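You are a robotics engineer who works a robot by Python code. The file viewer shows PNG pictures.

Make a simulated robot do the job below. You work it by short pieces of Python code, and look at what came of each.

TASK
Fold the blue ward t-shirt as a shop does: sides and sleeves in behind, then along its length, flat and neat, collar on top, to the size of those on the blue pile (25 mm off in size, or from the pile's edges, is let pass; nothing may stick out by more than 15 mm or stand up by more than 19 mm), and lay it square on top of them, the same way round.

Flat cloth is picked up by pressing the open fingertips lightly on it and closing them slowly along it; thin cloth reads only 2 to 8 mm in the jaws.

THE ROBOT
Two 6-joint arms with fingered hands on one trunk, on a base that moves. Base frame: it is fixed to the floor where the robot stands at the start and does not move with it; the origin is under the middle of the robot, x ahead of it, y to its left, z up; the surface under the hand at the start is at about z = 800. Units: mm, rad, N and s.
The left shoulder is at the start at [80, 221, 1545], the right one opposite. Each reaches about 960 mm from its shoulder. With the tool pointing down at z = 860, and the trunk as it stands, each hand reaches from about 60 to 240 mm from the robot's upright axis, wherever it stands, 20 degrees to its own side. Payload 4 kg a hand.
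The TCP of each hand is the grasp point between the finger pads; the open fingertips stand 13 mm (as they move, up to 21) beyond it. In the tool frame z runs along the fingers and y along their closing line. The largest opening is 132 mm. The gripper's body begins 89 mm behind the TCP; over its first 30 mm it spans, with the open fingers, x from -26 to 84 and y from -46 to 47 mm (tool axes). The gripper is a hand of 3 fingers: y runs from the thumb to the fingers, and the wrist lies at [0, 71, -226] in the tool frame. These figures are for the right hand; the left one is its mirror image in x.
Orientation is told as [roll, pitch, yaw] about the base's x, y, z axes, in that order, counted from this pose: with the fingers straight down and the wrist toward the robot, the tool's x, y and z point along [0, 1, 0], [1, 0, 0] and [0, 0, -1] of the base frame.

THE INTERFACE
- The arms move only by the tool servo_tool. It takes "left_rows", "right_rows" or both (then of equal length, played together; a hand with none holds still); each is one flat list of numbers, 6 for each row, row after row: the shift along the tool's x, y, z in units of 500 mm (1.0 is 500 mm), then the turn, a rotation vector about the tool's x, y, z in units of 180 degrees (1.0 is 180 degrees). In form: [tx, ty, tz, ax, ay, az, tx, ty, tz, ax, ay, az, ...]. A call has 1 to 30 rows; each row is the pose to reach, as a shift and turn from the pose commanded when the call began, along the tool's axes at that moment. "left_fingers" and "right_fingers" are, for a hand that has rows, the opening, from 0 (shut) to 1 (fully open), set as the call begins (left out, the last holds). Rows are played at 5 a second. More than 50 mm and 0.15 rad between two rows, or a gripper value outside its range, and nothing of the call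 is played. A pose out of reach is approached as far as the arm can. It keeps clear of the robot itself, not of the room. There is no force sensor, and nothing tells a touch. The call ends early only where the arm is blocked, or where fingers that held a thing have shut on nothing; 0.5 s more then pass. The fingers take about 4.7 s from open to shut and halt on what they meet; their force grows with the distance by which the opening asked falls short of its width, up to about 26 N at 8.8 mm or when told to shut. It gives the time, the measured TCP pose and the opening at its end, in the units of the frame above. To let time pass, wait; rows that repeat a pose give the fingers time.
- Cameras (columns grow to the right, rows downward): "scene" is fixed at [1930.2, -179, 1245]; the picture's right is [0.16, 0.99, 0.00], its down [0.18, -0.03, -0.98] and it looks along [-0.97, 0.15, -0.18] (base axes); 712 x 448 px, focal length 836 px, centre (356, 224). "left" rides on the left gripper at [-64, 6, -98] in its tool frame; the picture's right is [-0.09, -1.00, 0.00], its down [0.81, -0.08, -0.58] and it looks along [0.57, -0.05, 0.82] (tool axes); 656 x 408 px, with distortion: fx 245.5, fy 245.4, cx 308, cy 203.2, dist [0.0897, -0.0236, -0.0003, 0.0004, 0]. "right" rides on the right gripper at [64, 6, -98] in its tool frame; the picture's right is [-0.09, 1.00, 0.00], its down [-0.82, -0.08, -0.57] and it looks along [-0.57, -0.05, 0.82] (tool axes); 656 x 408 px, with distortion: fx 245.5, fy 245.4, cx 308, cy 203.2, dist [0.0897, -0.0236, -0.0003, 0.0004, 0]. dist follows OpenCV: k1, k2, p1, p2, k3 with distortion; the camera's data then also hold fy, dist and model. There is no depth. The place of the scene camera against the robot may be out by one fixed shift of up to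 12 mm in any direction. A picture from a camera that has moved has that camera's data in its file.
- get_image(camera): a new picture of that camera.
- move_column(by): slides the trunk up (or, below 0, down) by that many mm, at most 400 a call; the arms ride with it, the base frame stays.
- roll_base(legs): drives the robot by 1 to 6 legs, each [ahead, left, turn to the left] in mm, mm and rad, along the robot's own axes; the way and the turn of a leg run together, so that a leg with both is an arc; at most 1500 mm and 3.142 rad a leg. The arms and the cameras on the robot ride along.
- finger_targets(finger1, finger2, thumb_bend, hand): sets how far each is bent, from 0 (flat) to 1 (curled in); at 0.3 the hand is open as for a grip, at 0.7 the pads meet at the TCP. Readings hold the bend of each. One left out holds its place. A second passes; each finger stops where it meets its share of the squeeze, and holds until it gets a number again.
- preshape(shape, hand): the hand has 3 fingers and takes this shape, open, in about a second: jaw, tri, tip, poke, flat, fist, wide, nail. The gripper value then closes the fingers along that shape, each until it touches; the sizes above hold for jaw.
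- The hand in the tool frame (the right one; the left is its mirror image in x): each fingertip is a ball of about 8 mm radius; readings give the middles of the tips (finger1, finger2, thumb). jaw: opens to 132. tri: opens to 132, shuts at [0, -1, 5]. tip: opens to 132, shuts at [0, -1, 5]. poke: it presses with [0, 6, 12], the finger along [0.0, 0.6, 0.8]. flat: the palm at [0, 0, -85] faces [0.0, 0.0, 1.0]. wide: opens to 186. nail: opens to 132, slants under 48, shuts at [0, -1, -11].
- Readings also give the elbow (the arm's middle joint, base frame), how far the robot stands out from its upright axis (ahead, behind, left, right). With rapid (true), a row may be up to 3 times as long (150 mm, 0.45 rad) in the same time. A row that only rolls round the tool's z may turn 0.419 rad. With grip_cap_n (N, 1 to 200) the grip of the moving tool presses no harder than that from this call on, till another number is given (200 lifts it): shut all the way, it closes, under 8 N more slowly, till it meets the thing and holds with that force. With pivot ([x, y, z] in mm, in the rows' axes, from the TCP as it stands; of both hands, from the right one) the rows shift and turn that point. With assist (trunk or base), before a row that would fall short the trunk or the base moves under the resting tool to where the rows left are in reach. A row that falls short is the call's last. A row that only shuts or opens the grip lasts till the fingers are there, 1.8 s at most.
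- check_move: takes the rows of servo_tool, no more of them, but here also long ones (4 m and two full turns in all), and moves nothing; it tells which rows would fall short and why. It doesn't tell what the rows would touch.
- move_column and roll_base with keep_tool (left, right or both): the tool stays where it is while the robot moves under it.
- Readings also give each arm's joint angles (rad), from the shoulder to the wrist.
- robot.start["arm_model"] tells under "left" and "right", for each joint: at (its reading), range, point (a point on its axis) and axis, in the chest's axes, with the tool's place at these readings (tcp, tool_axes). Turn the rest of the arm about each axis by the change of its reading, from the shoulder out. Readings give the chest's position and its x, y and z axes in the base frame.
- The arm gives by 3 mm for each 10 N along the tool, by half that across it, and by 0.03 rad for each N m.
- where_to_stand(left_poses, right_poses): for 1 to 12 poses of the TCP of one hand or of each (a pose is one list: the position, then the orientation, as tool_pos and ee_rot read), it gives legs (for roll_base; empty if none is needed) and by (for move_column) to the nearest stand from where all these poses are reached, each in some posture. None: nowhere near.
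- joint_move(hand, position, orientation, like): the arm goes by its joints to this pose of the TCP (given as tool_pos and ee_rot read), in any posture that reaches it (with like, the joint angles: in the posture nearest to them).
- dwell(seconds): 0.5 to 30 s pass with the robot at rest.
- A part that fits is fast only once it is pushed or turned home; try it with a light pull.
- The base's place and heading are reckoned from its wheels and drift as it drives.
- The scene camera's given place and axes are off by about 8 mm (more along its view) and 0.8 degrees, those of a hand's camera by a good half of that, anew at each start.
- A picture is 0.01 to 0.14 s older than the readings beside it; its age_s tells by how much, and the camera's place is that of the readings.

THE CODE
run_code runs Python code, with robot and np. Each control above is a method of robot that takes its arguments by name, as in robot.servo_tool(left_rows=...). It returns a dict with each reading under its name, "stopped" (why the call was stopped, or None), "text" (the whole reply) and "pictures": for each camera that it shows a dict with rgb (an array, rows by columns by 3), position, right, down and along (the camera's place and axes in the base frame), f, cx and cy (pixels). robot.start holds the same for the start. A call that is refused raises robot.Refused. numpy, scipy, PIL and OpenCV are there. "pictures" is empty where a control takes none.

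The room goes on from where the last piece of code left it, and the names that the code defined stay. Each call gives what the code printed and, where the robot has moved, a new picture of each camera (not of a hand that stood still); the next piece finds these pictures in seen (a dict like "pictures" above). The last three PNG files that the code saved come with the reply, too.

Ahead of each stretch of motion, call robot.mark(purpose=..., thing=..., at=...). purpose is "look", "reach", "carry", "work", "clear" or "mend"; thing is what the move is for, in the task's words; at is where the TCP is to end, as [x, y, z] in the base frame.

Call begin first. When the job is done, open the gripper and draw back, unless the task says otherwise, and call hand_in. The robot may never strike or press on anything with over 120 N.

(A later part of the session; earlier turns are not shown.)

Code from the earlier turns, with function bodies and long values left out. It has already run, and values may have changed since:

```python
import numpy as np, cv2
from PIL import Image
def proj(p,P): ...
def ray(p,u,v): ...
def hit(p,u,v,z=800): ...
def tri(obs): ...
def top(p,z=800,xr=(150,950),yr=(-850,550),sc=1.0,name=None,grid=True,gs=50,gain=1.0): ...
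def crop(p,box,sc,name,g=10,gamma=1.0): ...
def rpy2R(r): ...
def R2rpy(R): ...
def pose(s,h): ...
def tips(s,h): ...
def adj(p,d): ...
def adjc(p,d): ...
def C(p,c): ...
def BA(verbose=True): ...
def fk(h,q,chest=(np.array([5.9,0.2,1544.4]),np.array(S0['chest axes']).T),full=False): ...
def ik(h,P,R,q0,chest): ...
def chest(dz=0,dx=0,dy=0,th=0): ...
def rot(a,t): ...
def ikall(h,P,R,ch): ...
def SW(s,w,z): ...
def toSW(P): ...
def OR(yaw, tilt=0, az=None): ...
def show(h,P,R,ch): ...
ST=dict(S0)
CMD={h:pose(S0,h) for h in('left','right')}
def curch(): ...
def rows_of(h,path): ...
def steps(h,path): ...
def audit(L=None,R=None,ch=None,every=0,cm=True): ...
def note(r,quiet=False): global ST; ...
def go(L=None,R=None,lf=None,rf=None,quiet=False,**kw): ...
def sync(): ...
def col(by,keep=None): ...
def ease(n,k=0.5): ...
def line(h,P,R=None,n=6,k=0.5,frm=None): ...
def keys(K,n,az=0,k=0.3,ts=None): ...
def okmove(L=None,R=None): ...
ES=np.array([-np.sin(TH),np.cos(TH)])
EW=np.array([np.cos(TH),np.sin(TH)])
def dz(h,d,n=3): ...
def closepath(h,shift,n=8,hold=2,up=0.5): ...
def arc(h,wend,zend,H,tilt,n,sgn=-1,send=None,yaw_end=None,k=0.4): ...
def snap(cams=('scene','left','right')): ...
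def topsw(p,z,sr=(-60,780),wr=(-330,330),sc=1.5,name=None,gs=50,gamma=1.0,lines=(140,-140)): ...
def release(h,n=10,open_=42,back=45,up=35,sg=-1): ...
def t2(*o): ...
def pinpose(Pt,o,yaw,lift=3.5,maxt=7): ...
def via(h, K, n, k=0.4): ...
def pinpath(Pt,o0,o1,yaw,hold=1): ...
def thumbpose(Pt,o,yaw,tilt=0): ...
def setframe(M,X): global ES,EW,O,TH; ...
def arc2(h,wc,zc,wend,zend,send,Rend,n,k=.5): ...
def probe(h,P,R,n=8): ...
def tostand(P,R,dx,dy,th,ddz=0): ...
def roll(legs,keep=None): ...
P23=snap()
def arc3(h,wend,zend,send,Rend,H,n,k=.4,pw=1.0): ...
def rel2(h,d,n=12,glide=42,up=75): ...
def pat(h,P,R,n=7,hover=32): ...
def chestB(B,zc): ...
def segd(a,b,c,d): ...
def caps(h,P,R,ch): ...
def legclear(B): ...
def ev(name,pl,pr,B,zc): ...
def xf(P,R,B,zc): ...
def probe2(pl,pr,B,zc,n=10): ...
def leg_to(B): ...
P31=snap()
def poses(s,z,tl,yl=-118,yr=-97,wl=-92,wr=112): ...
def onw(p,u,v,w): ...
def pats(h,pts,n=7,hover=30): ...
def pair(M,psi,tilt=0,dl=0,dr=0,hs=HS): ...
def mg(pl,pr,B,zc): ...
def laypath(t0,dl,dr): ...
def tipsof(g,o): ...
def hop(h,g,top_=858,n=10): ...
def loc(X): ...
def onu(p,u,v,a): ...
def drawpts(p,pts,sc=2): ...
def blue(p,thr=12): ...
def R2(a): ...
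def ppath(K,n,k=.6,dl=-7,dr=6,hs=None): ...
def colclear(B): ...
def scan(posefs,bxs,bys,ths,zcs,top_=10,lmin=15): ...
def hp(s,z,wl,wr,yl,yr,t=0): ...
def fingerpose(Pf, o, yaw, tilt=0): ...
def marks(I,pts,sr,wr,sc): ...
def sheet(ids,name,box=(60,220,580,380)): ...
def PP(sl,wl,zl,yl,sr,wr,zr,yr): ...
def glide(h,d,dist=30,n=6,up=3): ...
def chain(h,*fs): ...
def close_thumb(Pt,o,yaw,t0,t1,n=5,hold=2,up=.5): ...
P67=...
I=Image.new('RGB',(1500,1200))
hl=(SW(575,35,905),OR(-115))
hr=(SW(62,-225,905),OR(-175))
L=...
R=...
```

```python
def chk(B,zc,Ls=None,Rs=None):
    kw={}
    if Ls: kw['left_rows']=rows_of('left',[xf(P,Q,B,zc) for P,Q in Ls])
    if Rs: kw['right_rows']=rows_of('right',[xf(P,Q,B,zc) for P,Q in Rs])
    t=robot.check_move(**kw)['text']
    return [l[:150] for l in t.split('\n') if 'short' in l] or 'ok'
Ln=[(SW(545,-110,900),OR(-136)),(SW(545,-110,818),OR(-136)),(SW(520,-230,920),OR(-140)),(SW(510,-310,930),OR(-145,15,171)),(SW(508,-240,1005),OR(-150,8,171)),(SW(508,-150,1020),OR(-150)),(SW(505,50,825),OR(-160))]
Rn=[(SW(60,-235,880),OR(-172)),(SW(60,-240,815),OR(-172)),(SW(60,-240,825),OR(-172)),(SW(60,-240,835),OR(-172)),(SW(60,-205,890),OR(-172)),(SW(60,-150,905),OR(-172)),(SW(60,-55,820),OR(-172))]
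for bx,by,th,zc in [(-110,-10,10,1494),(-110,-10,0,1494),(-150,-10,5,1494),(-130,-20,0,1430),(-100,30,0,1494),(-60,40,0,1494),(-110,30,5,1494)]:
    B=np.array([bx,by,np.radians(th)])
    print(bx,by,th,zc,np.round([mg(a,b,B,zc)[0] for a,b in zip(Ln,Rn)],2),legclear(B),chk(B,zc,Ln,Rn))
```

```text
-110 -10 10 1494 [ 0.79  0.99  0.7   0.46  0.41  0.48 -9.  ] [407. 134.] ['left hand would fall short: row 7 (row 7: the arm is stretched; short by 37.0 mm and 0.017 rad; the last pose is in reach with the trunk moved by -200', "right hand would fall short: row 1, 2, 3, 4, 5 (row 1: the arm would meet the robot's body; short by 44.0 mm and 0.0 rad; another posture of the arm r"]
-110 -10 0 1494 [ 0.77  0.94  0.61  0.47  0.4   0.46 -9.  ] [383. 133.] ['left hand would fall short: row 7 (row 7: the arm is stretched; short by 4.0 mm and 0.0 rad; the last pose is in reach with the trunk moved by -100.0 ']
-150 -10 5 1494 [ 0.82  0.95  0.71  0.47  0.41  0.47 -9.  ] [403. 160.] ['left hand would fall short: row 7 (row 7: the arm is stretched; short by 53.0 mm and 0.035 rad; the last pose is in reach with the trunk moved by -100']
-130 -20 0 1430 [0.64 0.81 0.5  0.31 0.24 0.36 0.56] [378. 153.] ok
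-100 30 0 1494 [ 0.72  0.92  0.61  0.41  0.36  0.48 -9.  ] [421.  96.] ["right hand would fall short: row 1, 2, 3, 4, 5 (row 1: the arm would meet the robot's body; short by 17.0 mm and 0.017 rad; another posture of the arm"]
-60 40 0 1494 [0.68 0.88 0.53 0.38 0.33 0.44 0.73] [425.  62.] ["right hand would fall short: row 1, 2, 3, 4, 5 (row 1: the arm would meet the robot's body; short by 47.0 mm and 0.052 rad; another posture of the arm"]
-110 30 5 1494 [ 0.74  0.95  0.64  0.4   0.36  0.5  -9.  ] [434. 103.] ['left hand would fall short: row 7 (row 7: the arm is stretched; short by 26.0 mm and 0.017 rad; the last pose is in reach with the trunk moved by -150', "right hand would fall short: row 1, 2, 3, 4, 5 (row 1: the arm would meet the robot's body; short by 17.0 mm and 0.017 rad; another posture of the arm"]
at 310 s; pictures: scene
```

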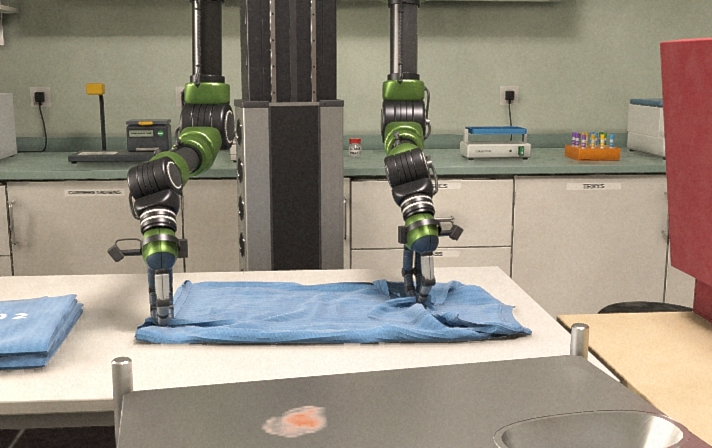

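```python
B6=np.array([-125,-15,0.]);Z6=1430
hl=(SW(575,35,905),OR(-115));hr=xf(SW(62,-232,880),OR(-172),B6,Z6);print(hr[0],toSW(hr[0]))
L=chain('left',lambda:glide('left',-EW+0.15*ES,dist=22,up=6),lambda:via('left',[(CMD['left'][0]+[-2,2,38],CMD['left'][1]),(SW(535,-45,900),OR(-148)),hl],13,k=.5))
R=chain('right',lambda:glide('right',-EW,dist=30,up=2),lambda:via('right',[(SW(61,-12,858),OR(-172)),hr],13,k=.5))
audit(L,R,cm=False)
if okmove(L,R):
    robot.mark(purpose='clear',thing='blue t-shirt far side',at=hl[0].tolist())
    r=go(L,R,lf=24,rf=28)
    P68=snap()
    crop(P68['scene'],(60,170,600,400),3,'a.png',g=0)
    topsw(C(P68['left'],'left'),810,sr=(350,740),wr=(-120,200),sc=3,name='b.png',gamma=.7,lines=(),gs=50)
    topsw(C(P68['right'],'right'),804,sr=(-20,400),wr=(-320,160),sc=2.2,name='c.png',gamma=1.2,lines=(),gs=50)
```

```text
[ 412.556 -162.837  943.9  ] [164.472 -95.243]
left 19 step 22.5 0.107 min margin 0.27 at 7 max dq 0.10
right 19 step 19.7 0.022 min margin 0.09 at 18 max dq 0.06
t 316.1 stopped None chest [-7.4, -6.7, 1493.9] base [-9.0, -7.3, 0.18]
  left [600.3 223.8 905.3] err [-3.   0.5  0.3] [ 0.001 -0.003 -0.004] w 24.7 tips [[19.7, 4.8], [19.8, 4.5], [-21.1, 3.7]] low [892.4 892.8 893.6]
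  right [ 412.4 -162.8  943.7] err [-0.2  0.  -0.2] [ 0.004 -0.004 -0.002] w 29.5 tips [[22.5, 5.0], [21.9, 5.5], [-22.8, 3.8]] low [930.6 930.1 932. ]
at 316 s; pictures: scene, right, left, a.png, b.png, c.png
```

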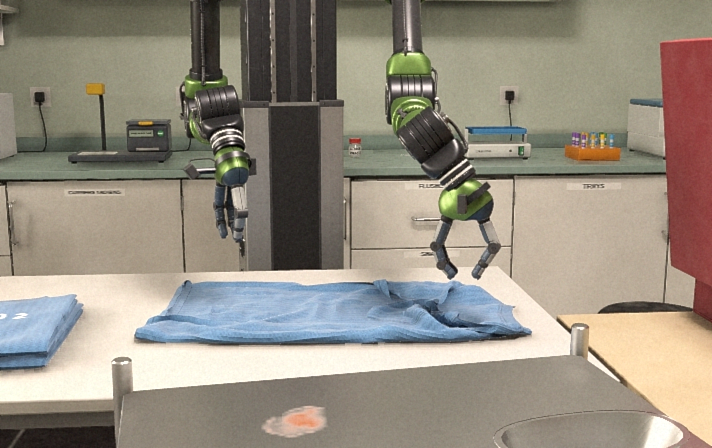

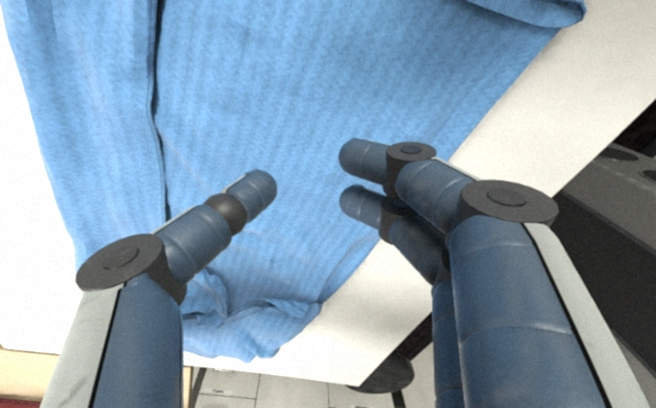

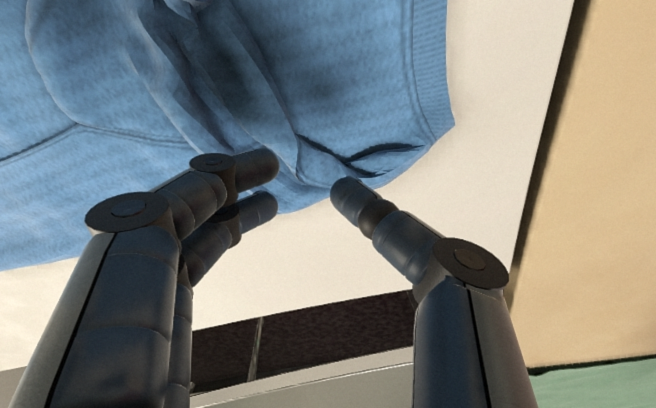

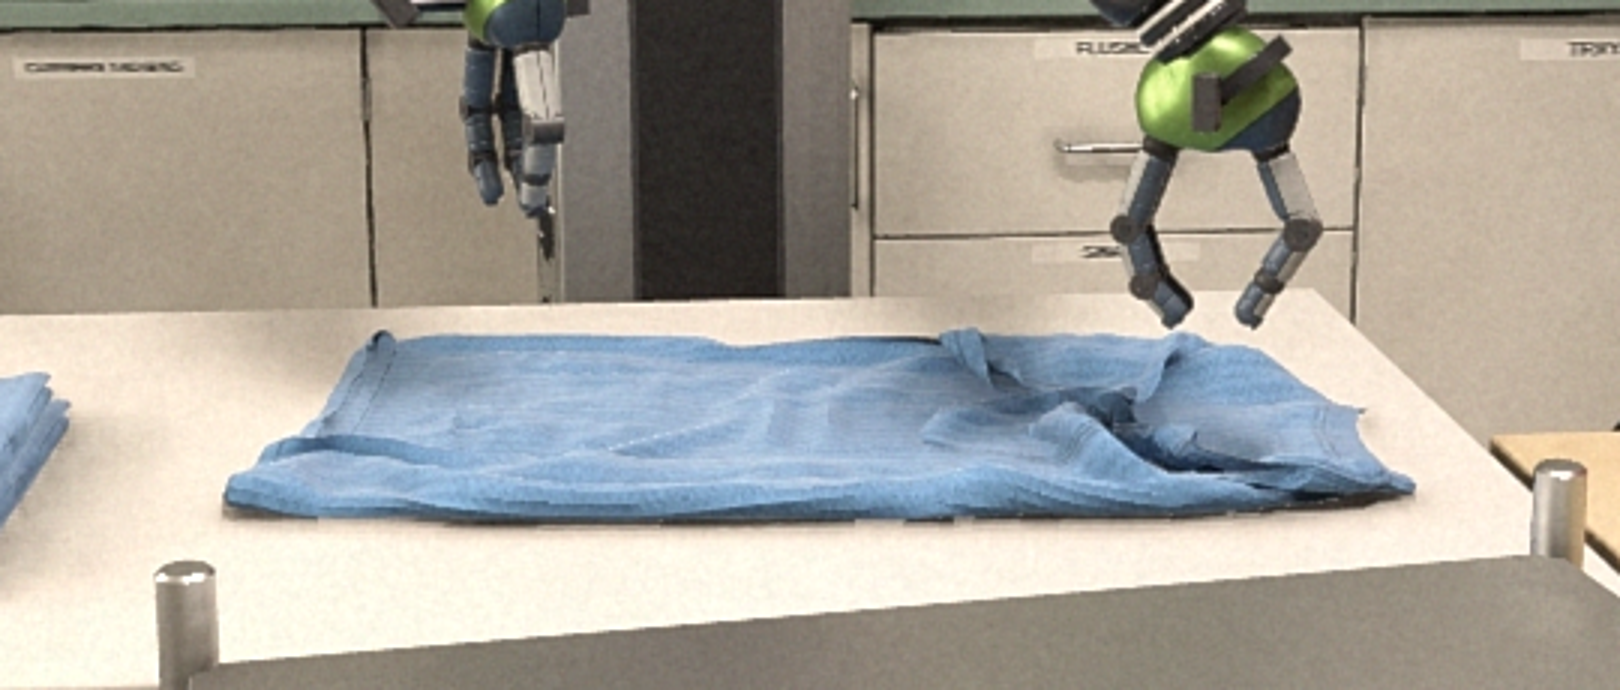

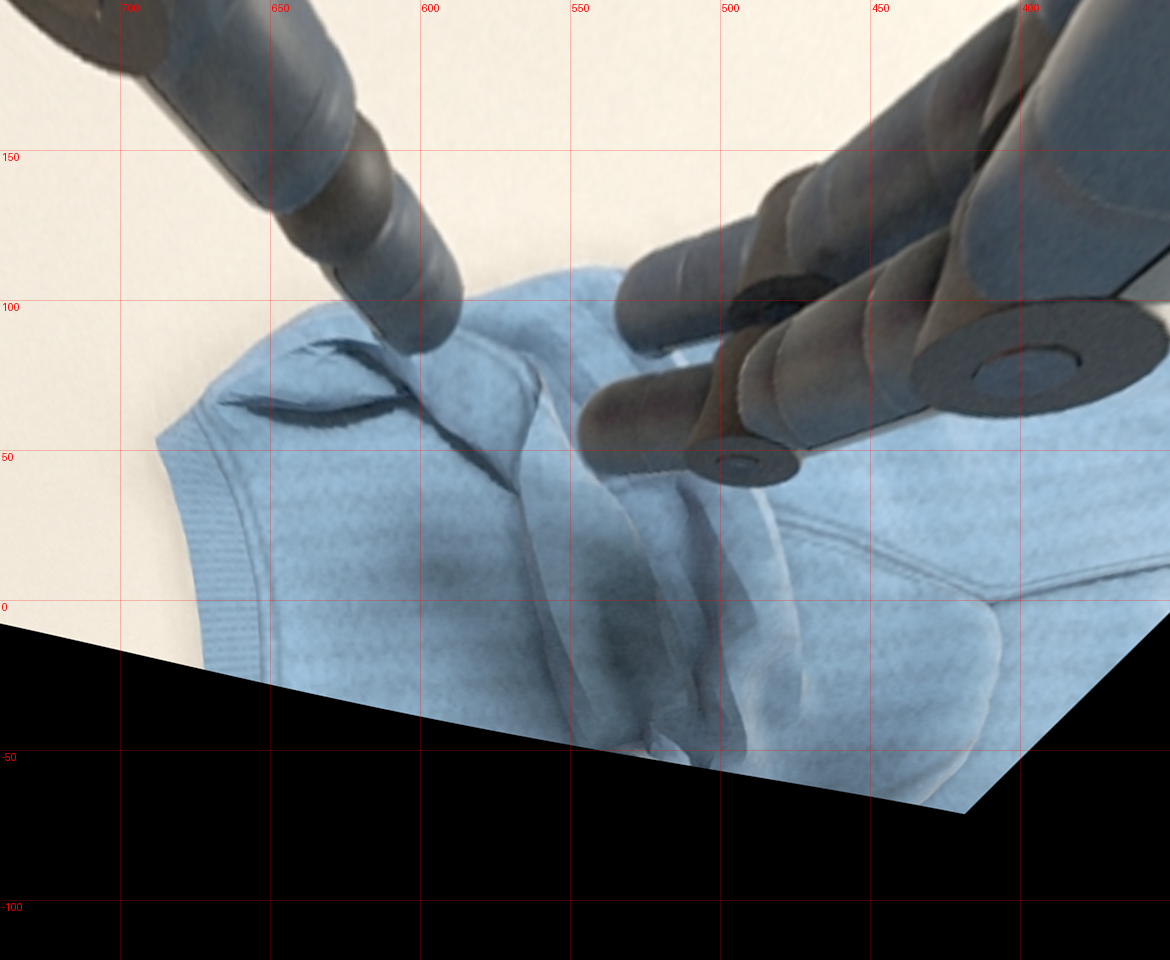

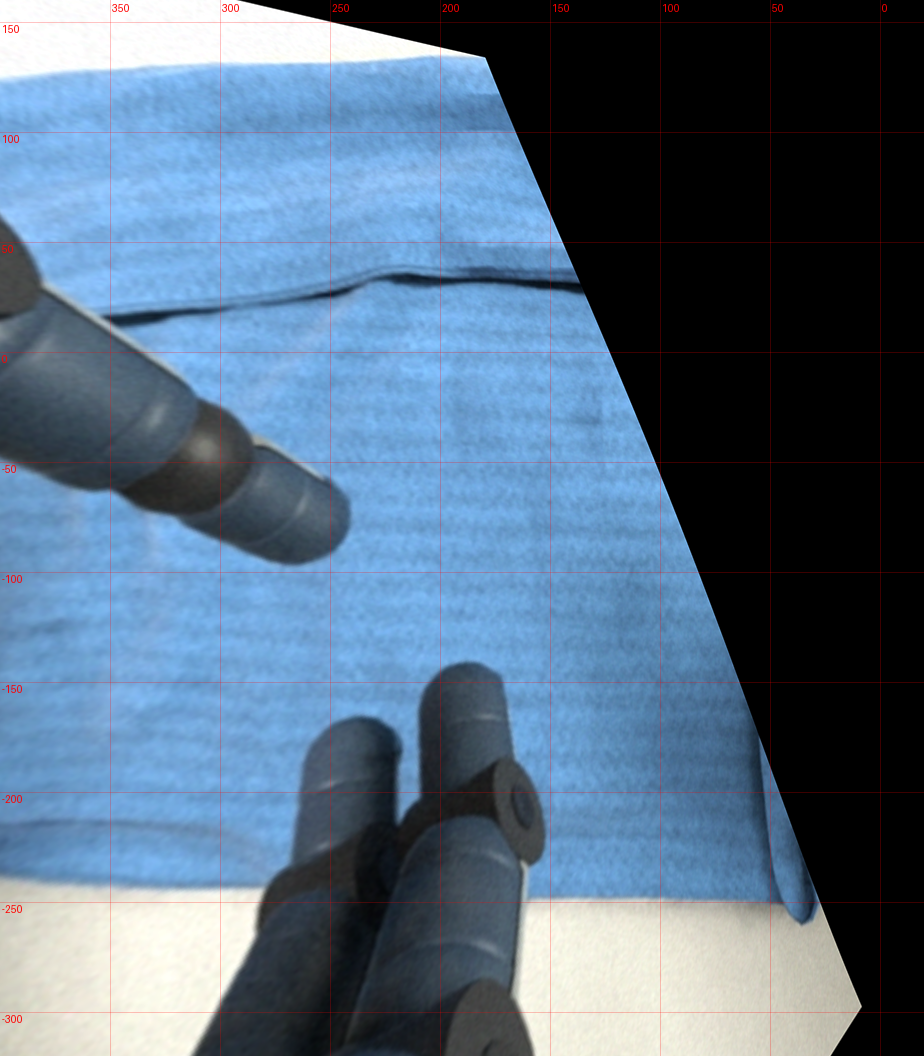

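```python
crop(P68['left'],(120,0,470,230),4,'a.png',g=20,gamma=.65)
crop(P68['scene'],(370,270,550,360),8,'b.png',g=10)
l68=C(P68['left'],'left');s68=C(P68['scene'],'scene')
print(toSW(l68['position']),l68['position'][2])
```

```text
[590.205 -29.748] 1002.7476816133171
at 316 s; pictures: a.png, b.png
```

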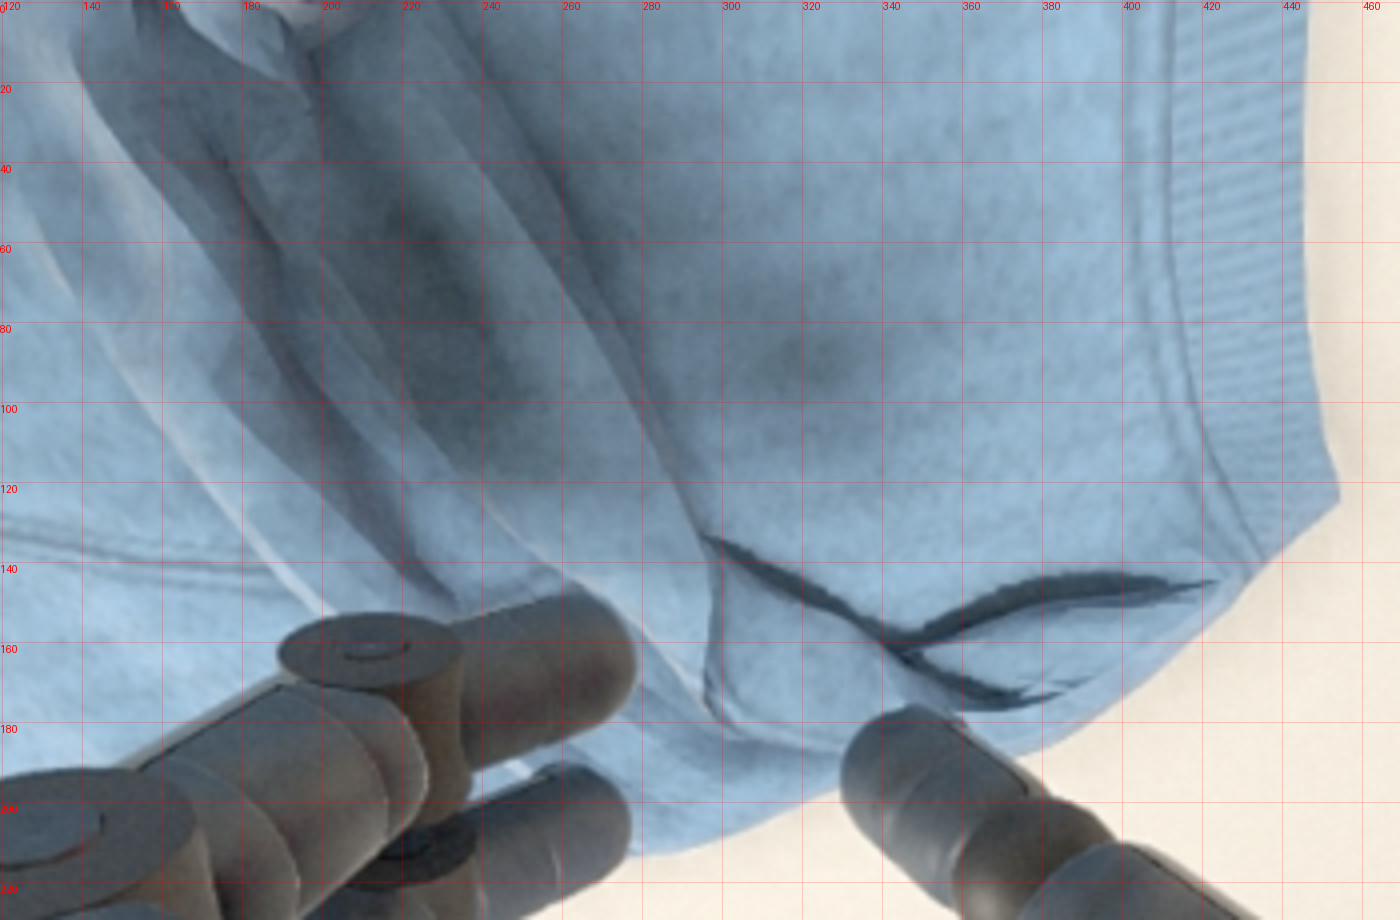

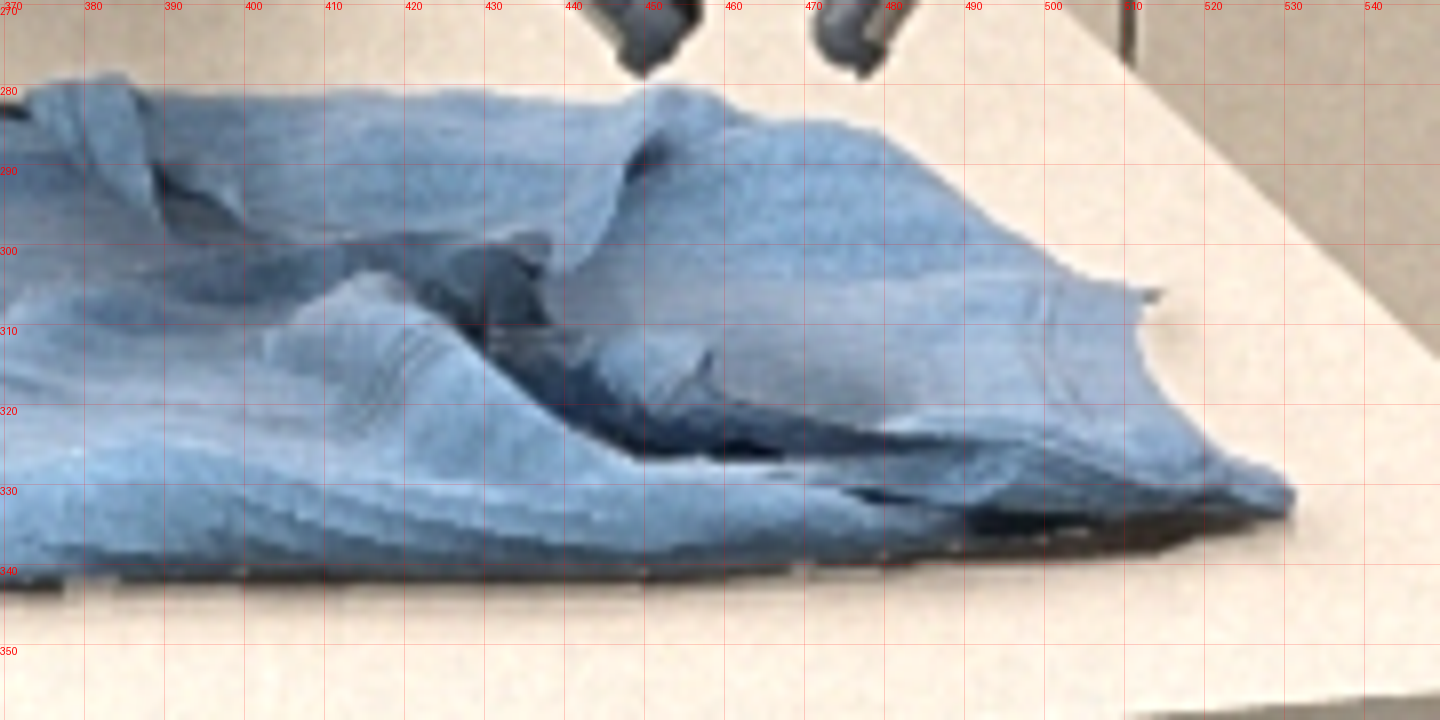

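```python
l67=C(P67['left'],'left')
print('tip',t2((l68,296,177),(s68,458,312)))
print('tip b',t2((l68,296,177),(l67,640,199)))
print('tip c',t2((l68,296,177),(l67,640,199),(s68,458,312)))
print('ridge seam',t2((l68,190,142),(s68,424,309)))
print('collar tip',t2((l68,454,124),(s68,531,331)))
crop(P67['left'],(330,90,656,300),4,'a.png',g=20,gamma=.65)
```

```text
tip (array([559.9,  59.9]), np.float64(834.9), [[-4.5, 0.3], [2.0, 0.3]])
tip b (array([563.4,  61.6]), np.float64(832.3), [[0.5, -0.2], [-0.7, 0.9]])
tip c (array([561.3,  59.3]), np.float64(834.5), [[-3.0, -1.0], [-4.2, 5.5], [2.8, 0.4]])
ridge seam (array([499.1,  20.7]), np.float64(830.9), [[5.7, -0.6], [-1.9, -1.0]])
collar tip (array([686.7,  55.5]), np.float64(802.1), [[-7.0, 0.0], [2.5, -1.2]])
at 316 s; pictures: a.png
```

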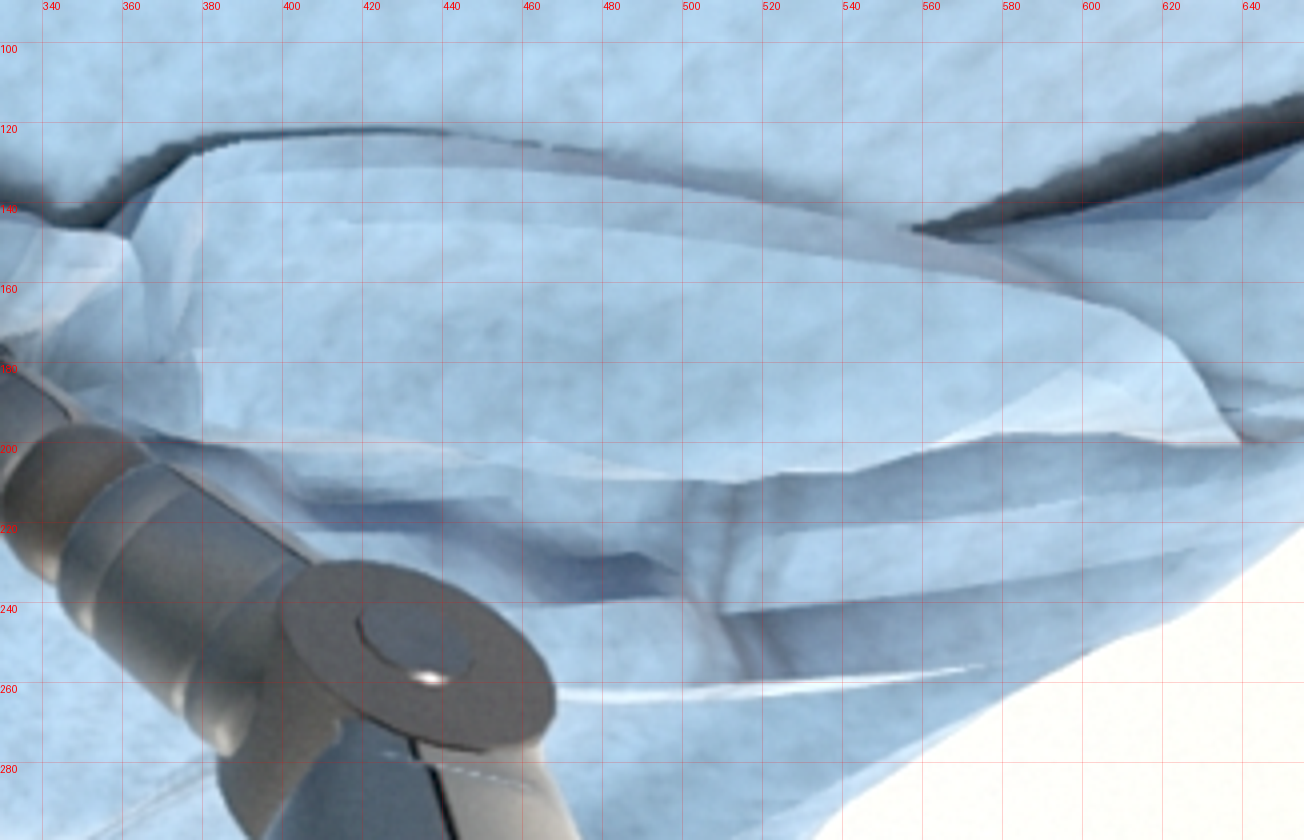

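```python
g=(SW(557,46,827),OR(-113))
robot.mark(purpose='mend',thing='blue t-shirt far sleeve: draw the pleat flat',at=SW(597,-5,828).tolist())
L=via('left',[(SW(559,45,865),OR(-113)),g],7,k=.7)
r=go(L,lf=40)
r=go([g]*7,lf=0)
P69=snap(('scene','left'))
crop(P69['scene'],(370,250,550,360),7,'a.png',g=0)
```

```text
t 318.2 stopped None chest [-7.3, -6.8, 1493.9] base [-9.0, -7.3, 0.18]
  left [607.8 204.2 827.9] err [-3.6  0.3  0.9] [0.001 0.002 0.   ] w 40.0 tips [[27.9, 5.2], [27.9, 5.2], [-29.1, 4.0]] low [814.7 814.7 815.9]
  right [ 412.2 -162.9  943.6] err [-0.4 -0.1 -0.3] [ 0.004 -0.004 -0.002] w 29.5 tips [[22.5, 5.0], [21.9, 5.5], [-22.8, 3.8]] low [930.5 930.  931.9]
t 321.7 stopped None chest [-7.2, -6.8, 1493.9] base [-9.0, -7.3, 0.18]
  left [608.2 204.  828. ] err [-3.2  0.1  1. ] [0.001 0.002 0.   ] w 0.0 tips [[4.2, 6.4], [5.5, 5.8], [-6.2, 4.1]] low [813.6 814.2 815.9]
  right [ 412.3 -162.9  943.6] err [-0.3 -0.1 -0.3] [ 0.004 -0.004 -0.002] w 29.5 tips [[22.5, 5.0], [21.9, 5.5], [-22.8, 3.8]] low [930.5 930.  931.9]
at 322 s; pictures: scene, left, a.png
```

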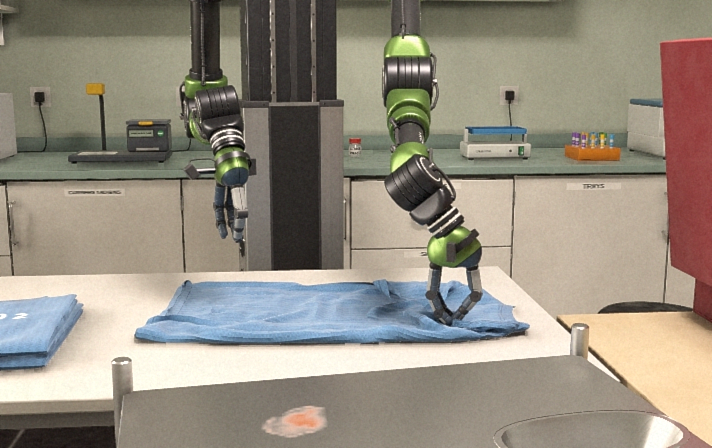

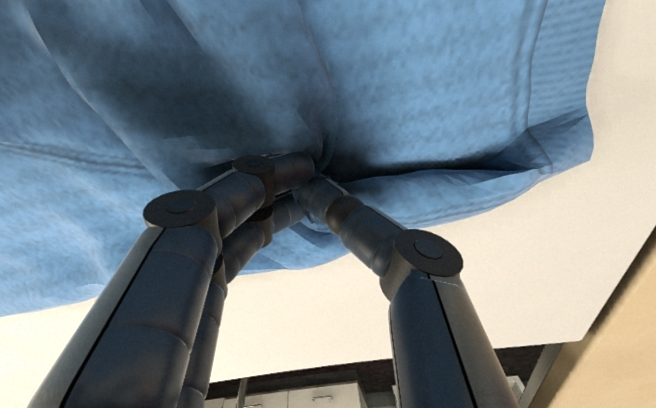

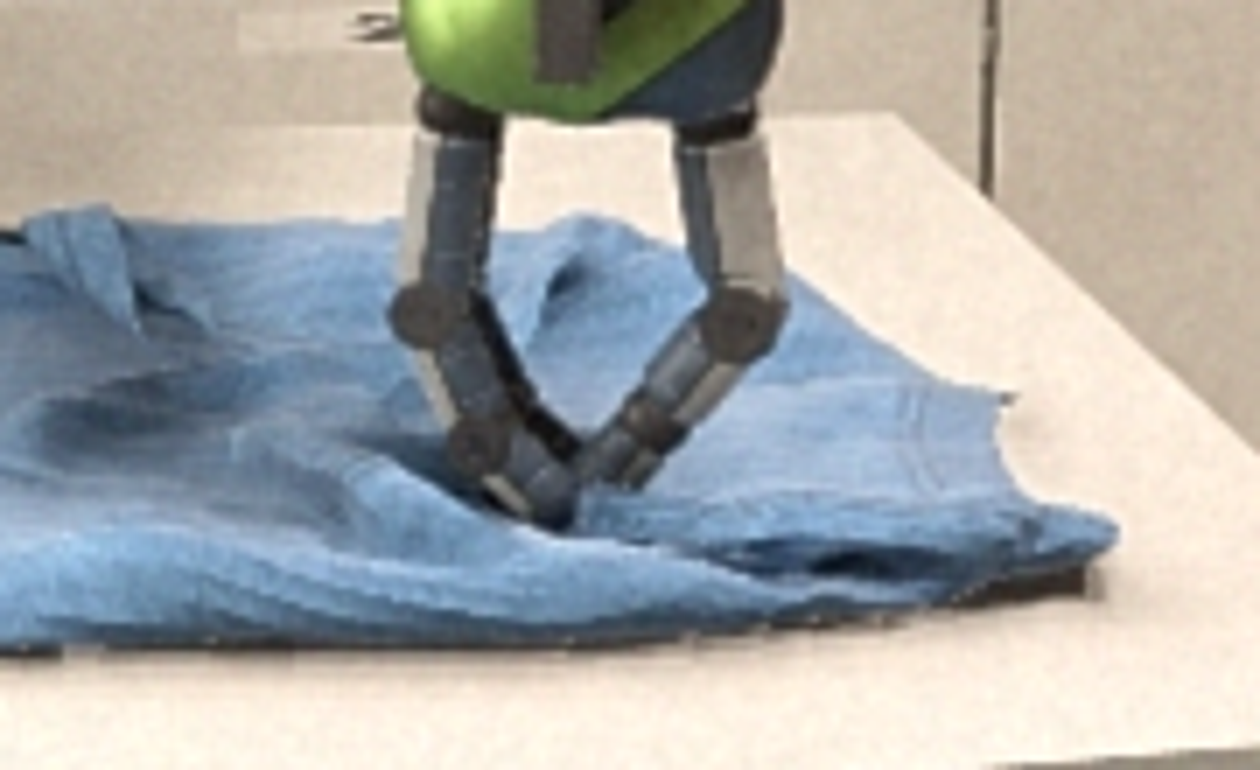

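```python
L=via('left',[(SW(580,44,842),OR(-113)),(SW(610,38,840),OR(-113)),(SW(624,34,828),OR(-113))],8,k=.6)
r=go(L)
P70=snap(('scene','left'))
crop(P70['scene'],(370,250,550,360),7,'a.png',g=0)
topsw(C(P70['left'],'left'),810,sr=(400,740),wr=(-60,200),sc=3,name='b.png',gamma=.7,lines=(),gs=50)
```

```text
t 324.1 stopped None chest [-7.3, -6.5, 1493.9] base [-9.0, -7.3, 0.18]
  left [606.8 272.5 828.3] err [-2.9  0.6  0.3] [0.001 0.002 0.   ] w 0.0 tips [[4.2, 6.4], [5.5, 5.8], [-6.2, 4.1]] low [813.9 814.5 816.2]
  right [ 412.4 -163.   943.9] err [-0.2 -0.2 -0. ] [ 0.003 -0.004 -0.002] w 29.5 tips [[22.5, 5.0], [21.9, 5.5], [-22.8, 3.8]] low [930.8 930.3 932.2]
at 326 s; pictures: scene, left, a.png, b.png
```

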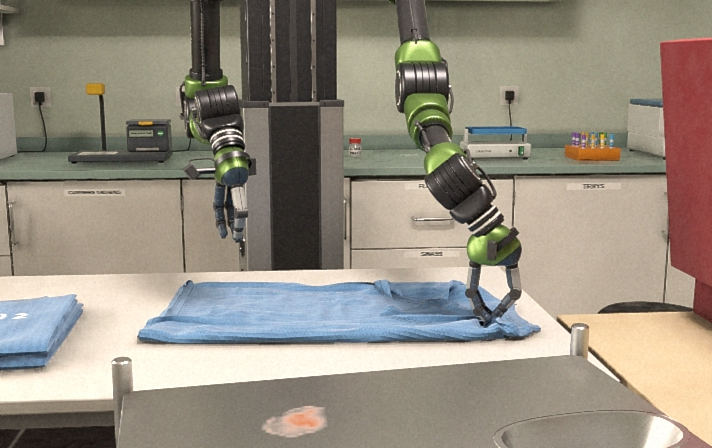

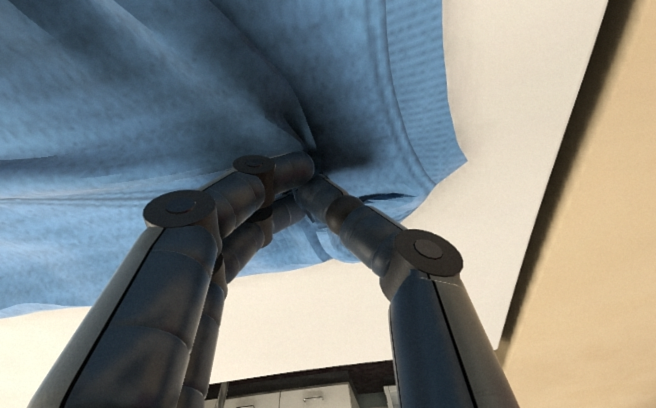

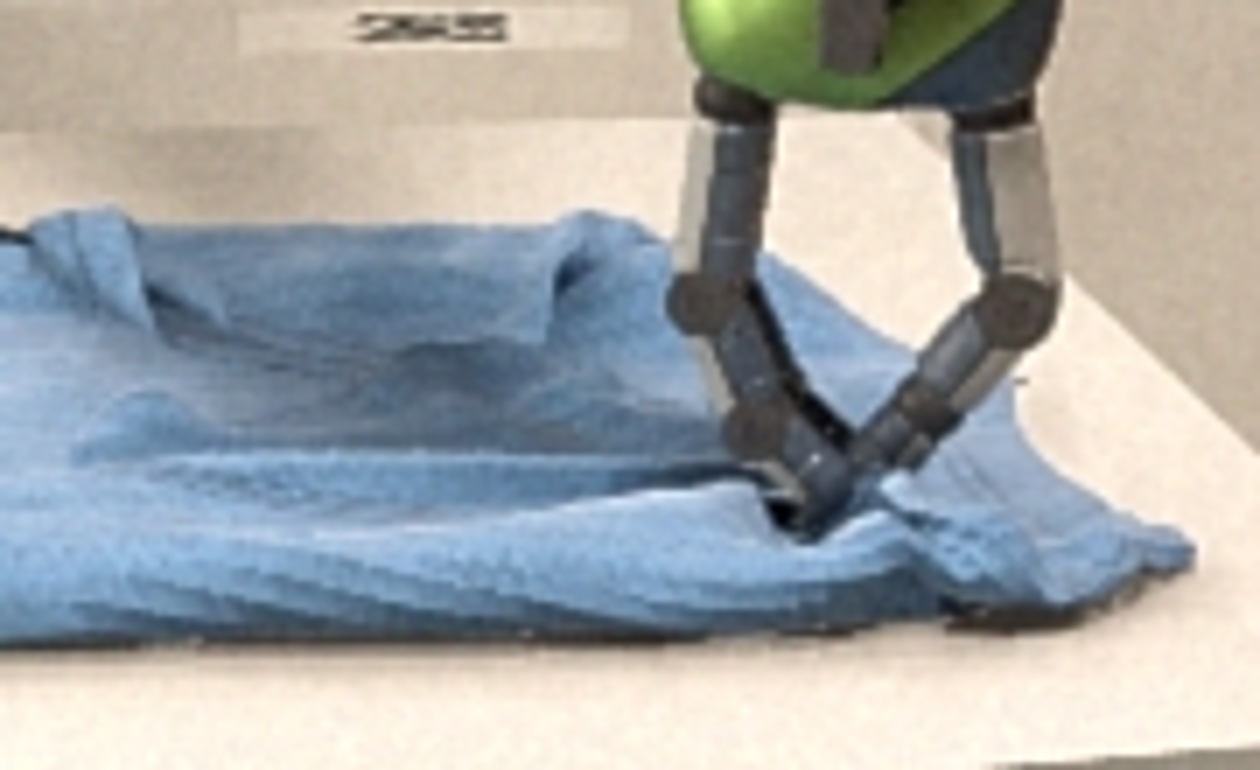

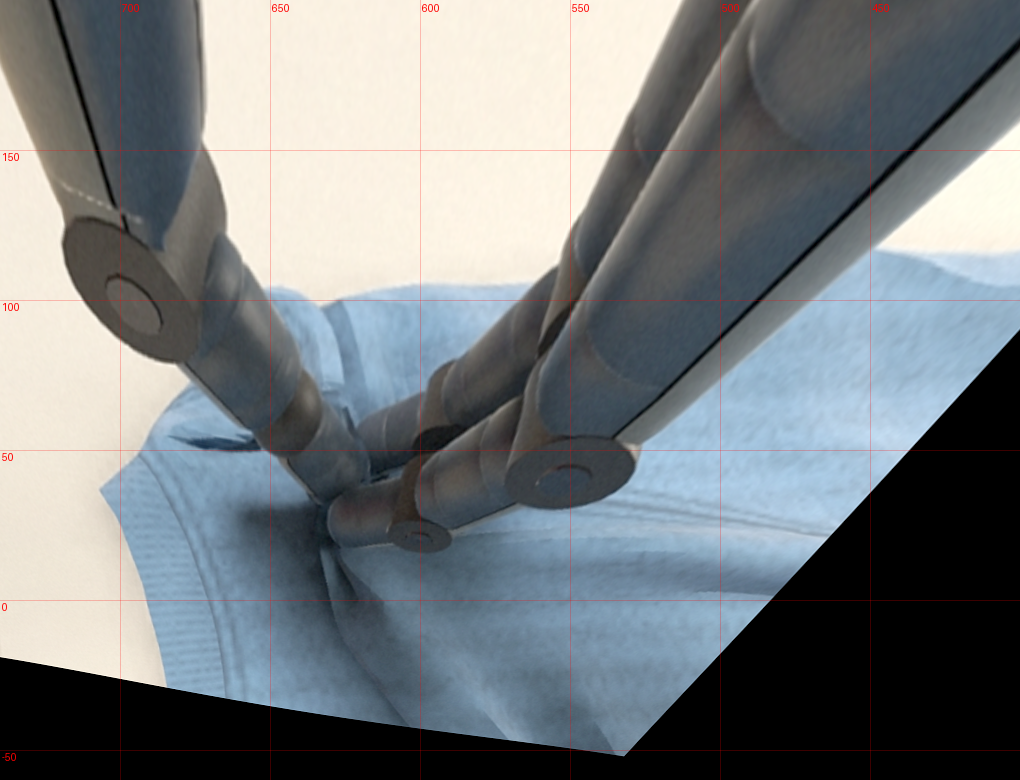

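```python
hl=xf(SW(560,-105,915),OR(-130),B6,Z6);print(hl[0],toSW(hl[0]))
p,Q=CMD['left']
L=chain('left',lambda:glide('left',-EW*0.8+0.5*ES,dist=10,up=5),lambda:via('left',[(CMD['left'][0]+[-3,0,45],Q),hl],11,k=.5))
audit(L,None,cm=False)
if okmove(L):
    robot.mark(purpose='clear',thing='blue t-shirt far sleeve',at=hl[0].tolist())
    r=go(L,lf=32)
    P71=snap(('scene','left'))
    robot.mark(purpose='reach',thing='blue t-shirt near cuff and hem corner',at=SW(560,-105,915).tolist())
    r=roll([leg_to(B6)])
    r=col(Z6-ST['chest position'][2])
    P72=snap()
    topsw(C(P71['left'],'left'),808,sr=(300,740),wr=(-260,200),sc=2.4,name='a.png',gamma=.7,lines=(),gs=50)
    topsw(C(P72['left'],'left'),808,sr=(300,740),wr=(-260,200),sc=2.4,name='b.png',gamma=.7,lines=(),gs=50)
    topsw(C(P72['right'],'right'),804,sr=(-20,400),wr=(-320,160),sc=2.2,name='c.png',gamma=1.2,lines=(),gs=50)
```

```text
[525.315 338.58  978.9  ] [677.163 -59.451]
left 17 step 21.1 0.018 min margin 0.56 at 16 max dq 0.10
t 333.9 stopped None chest [-7.7, -6.3, 1493.9] base [-9.0, -7.3, 0.18]
  left [522.1 339.5 979.3] err [-3.2  0.9  0.4] [ 0.002  0.003 -0.   ] w 32.1 tips [[24.7, 5.2], [23.9, 4.6], [-27.0, 4.6]] low [966.1 966.7 966.7]
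  right [ 412.6 -162.8  943.9] err [ 0.  0. -0.] [ 0.003 -0.004 -0.002] w 29.5 tips [[22.5, 5.0], [21.9, 5.5], [-22.8, 3.8]] low [930.8 930.3 932.2]
t 335.9 stopped None chest [-122.1, -13.7, 1493.9] base [-124.7, -12.8, 0.003]
  left [460.6 232.8 978.6] err [0. 0. 0.] [0. 0. 0.] w 32.1 tips [[24.7, 5.2], [23.9, 4.6], [-27.0, 4.6]] low [965.5 966.  965.9]
  right [ 263.7 -242.2  943.3] err [0. 0. 0.] [0. 0. 0.] w 29.5 tips [[22.5, 5.0], [21.9, 5.5], [-22.8, 3.8]] low [930.3 929.8 931.5]
t 337.4 stopped None chest [-124.5, -13.8, 1430.0] base [-124.7, -12.8, 0.003]
  left [458.7 232.9 916.5] err [0. 0. 0.] [0. 0. 0.] w 32.1 tips [[24.7, 5.2], [23.9, 4.6], [-27.0, 4.6]] low [903.3 903.9 903.9]
  right [ 262.  -242.   880.5] err [0. 0. 0.] [0. 0. 0.] w 29.5 tips [[22.5, 5.0], [21.9, 5.5], [-22.8, 3.8]] low [867.4 867.  868.7]
at 337 s; pictures: scene, right, left, a.png, b.png, c.png
```

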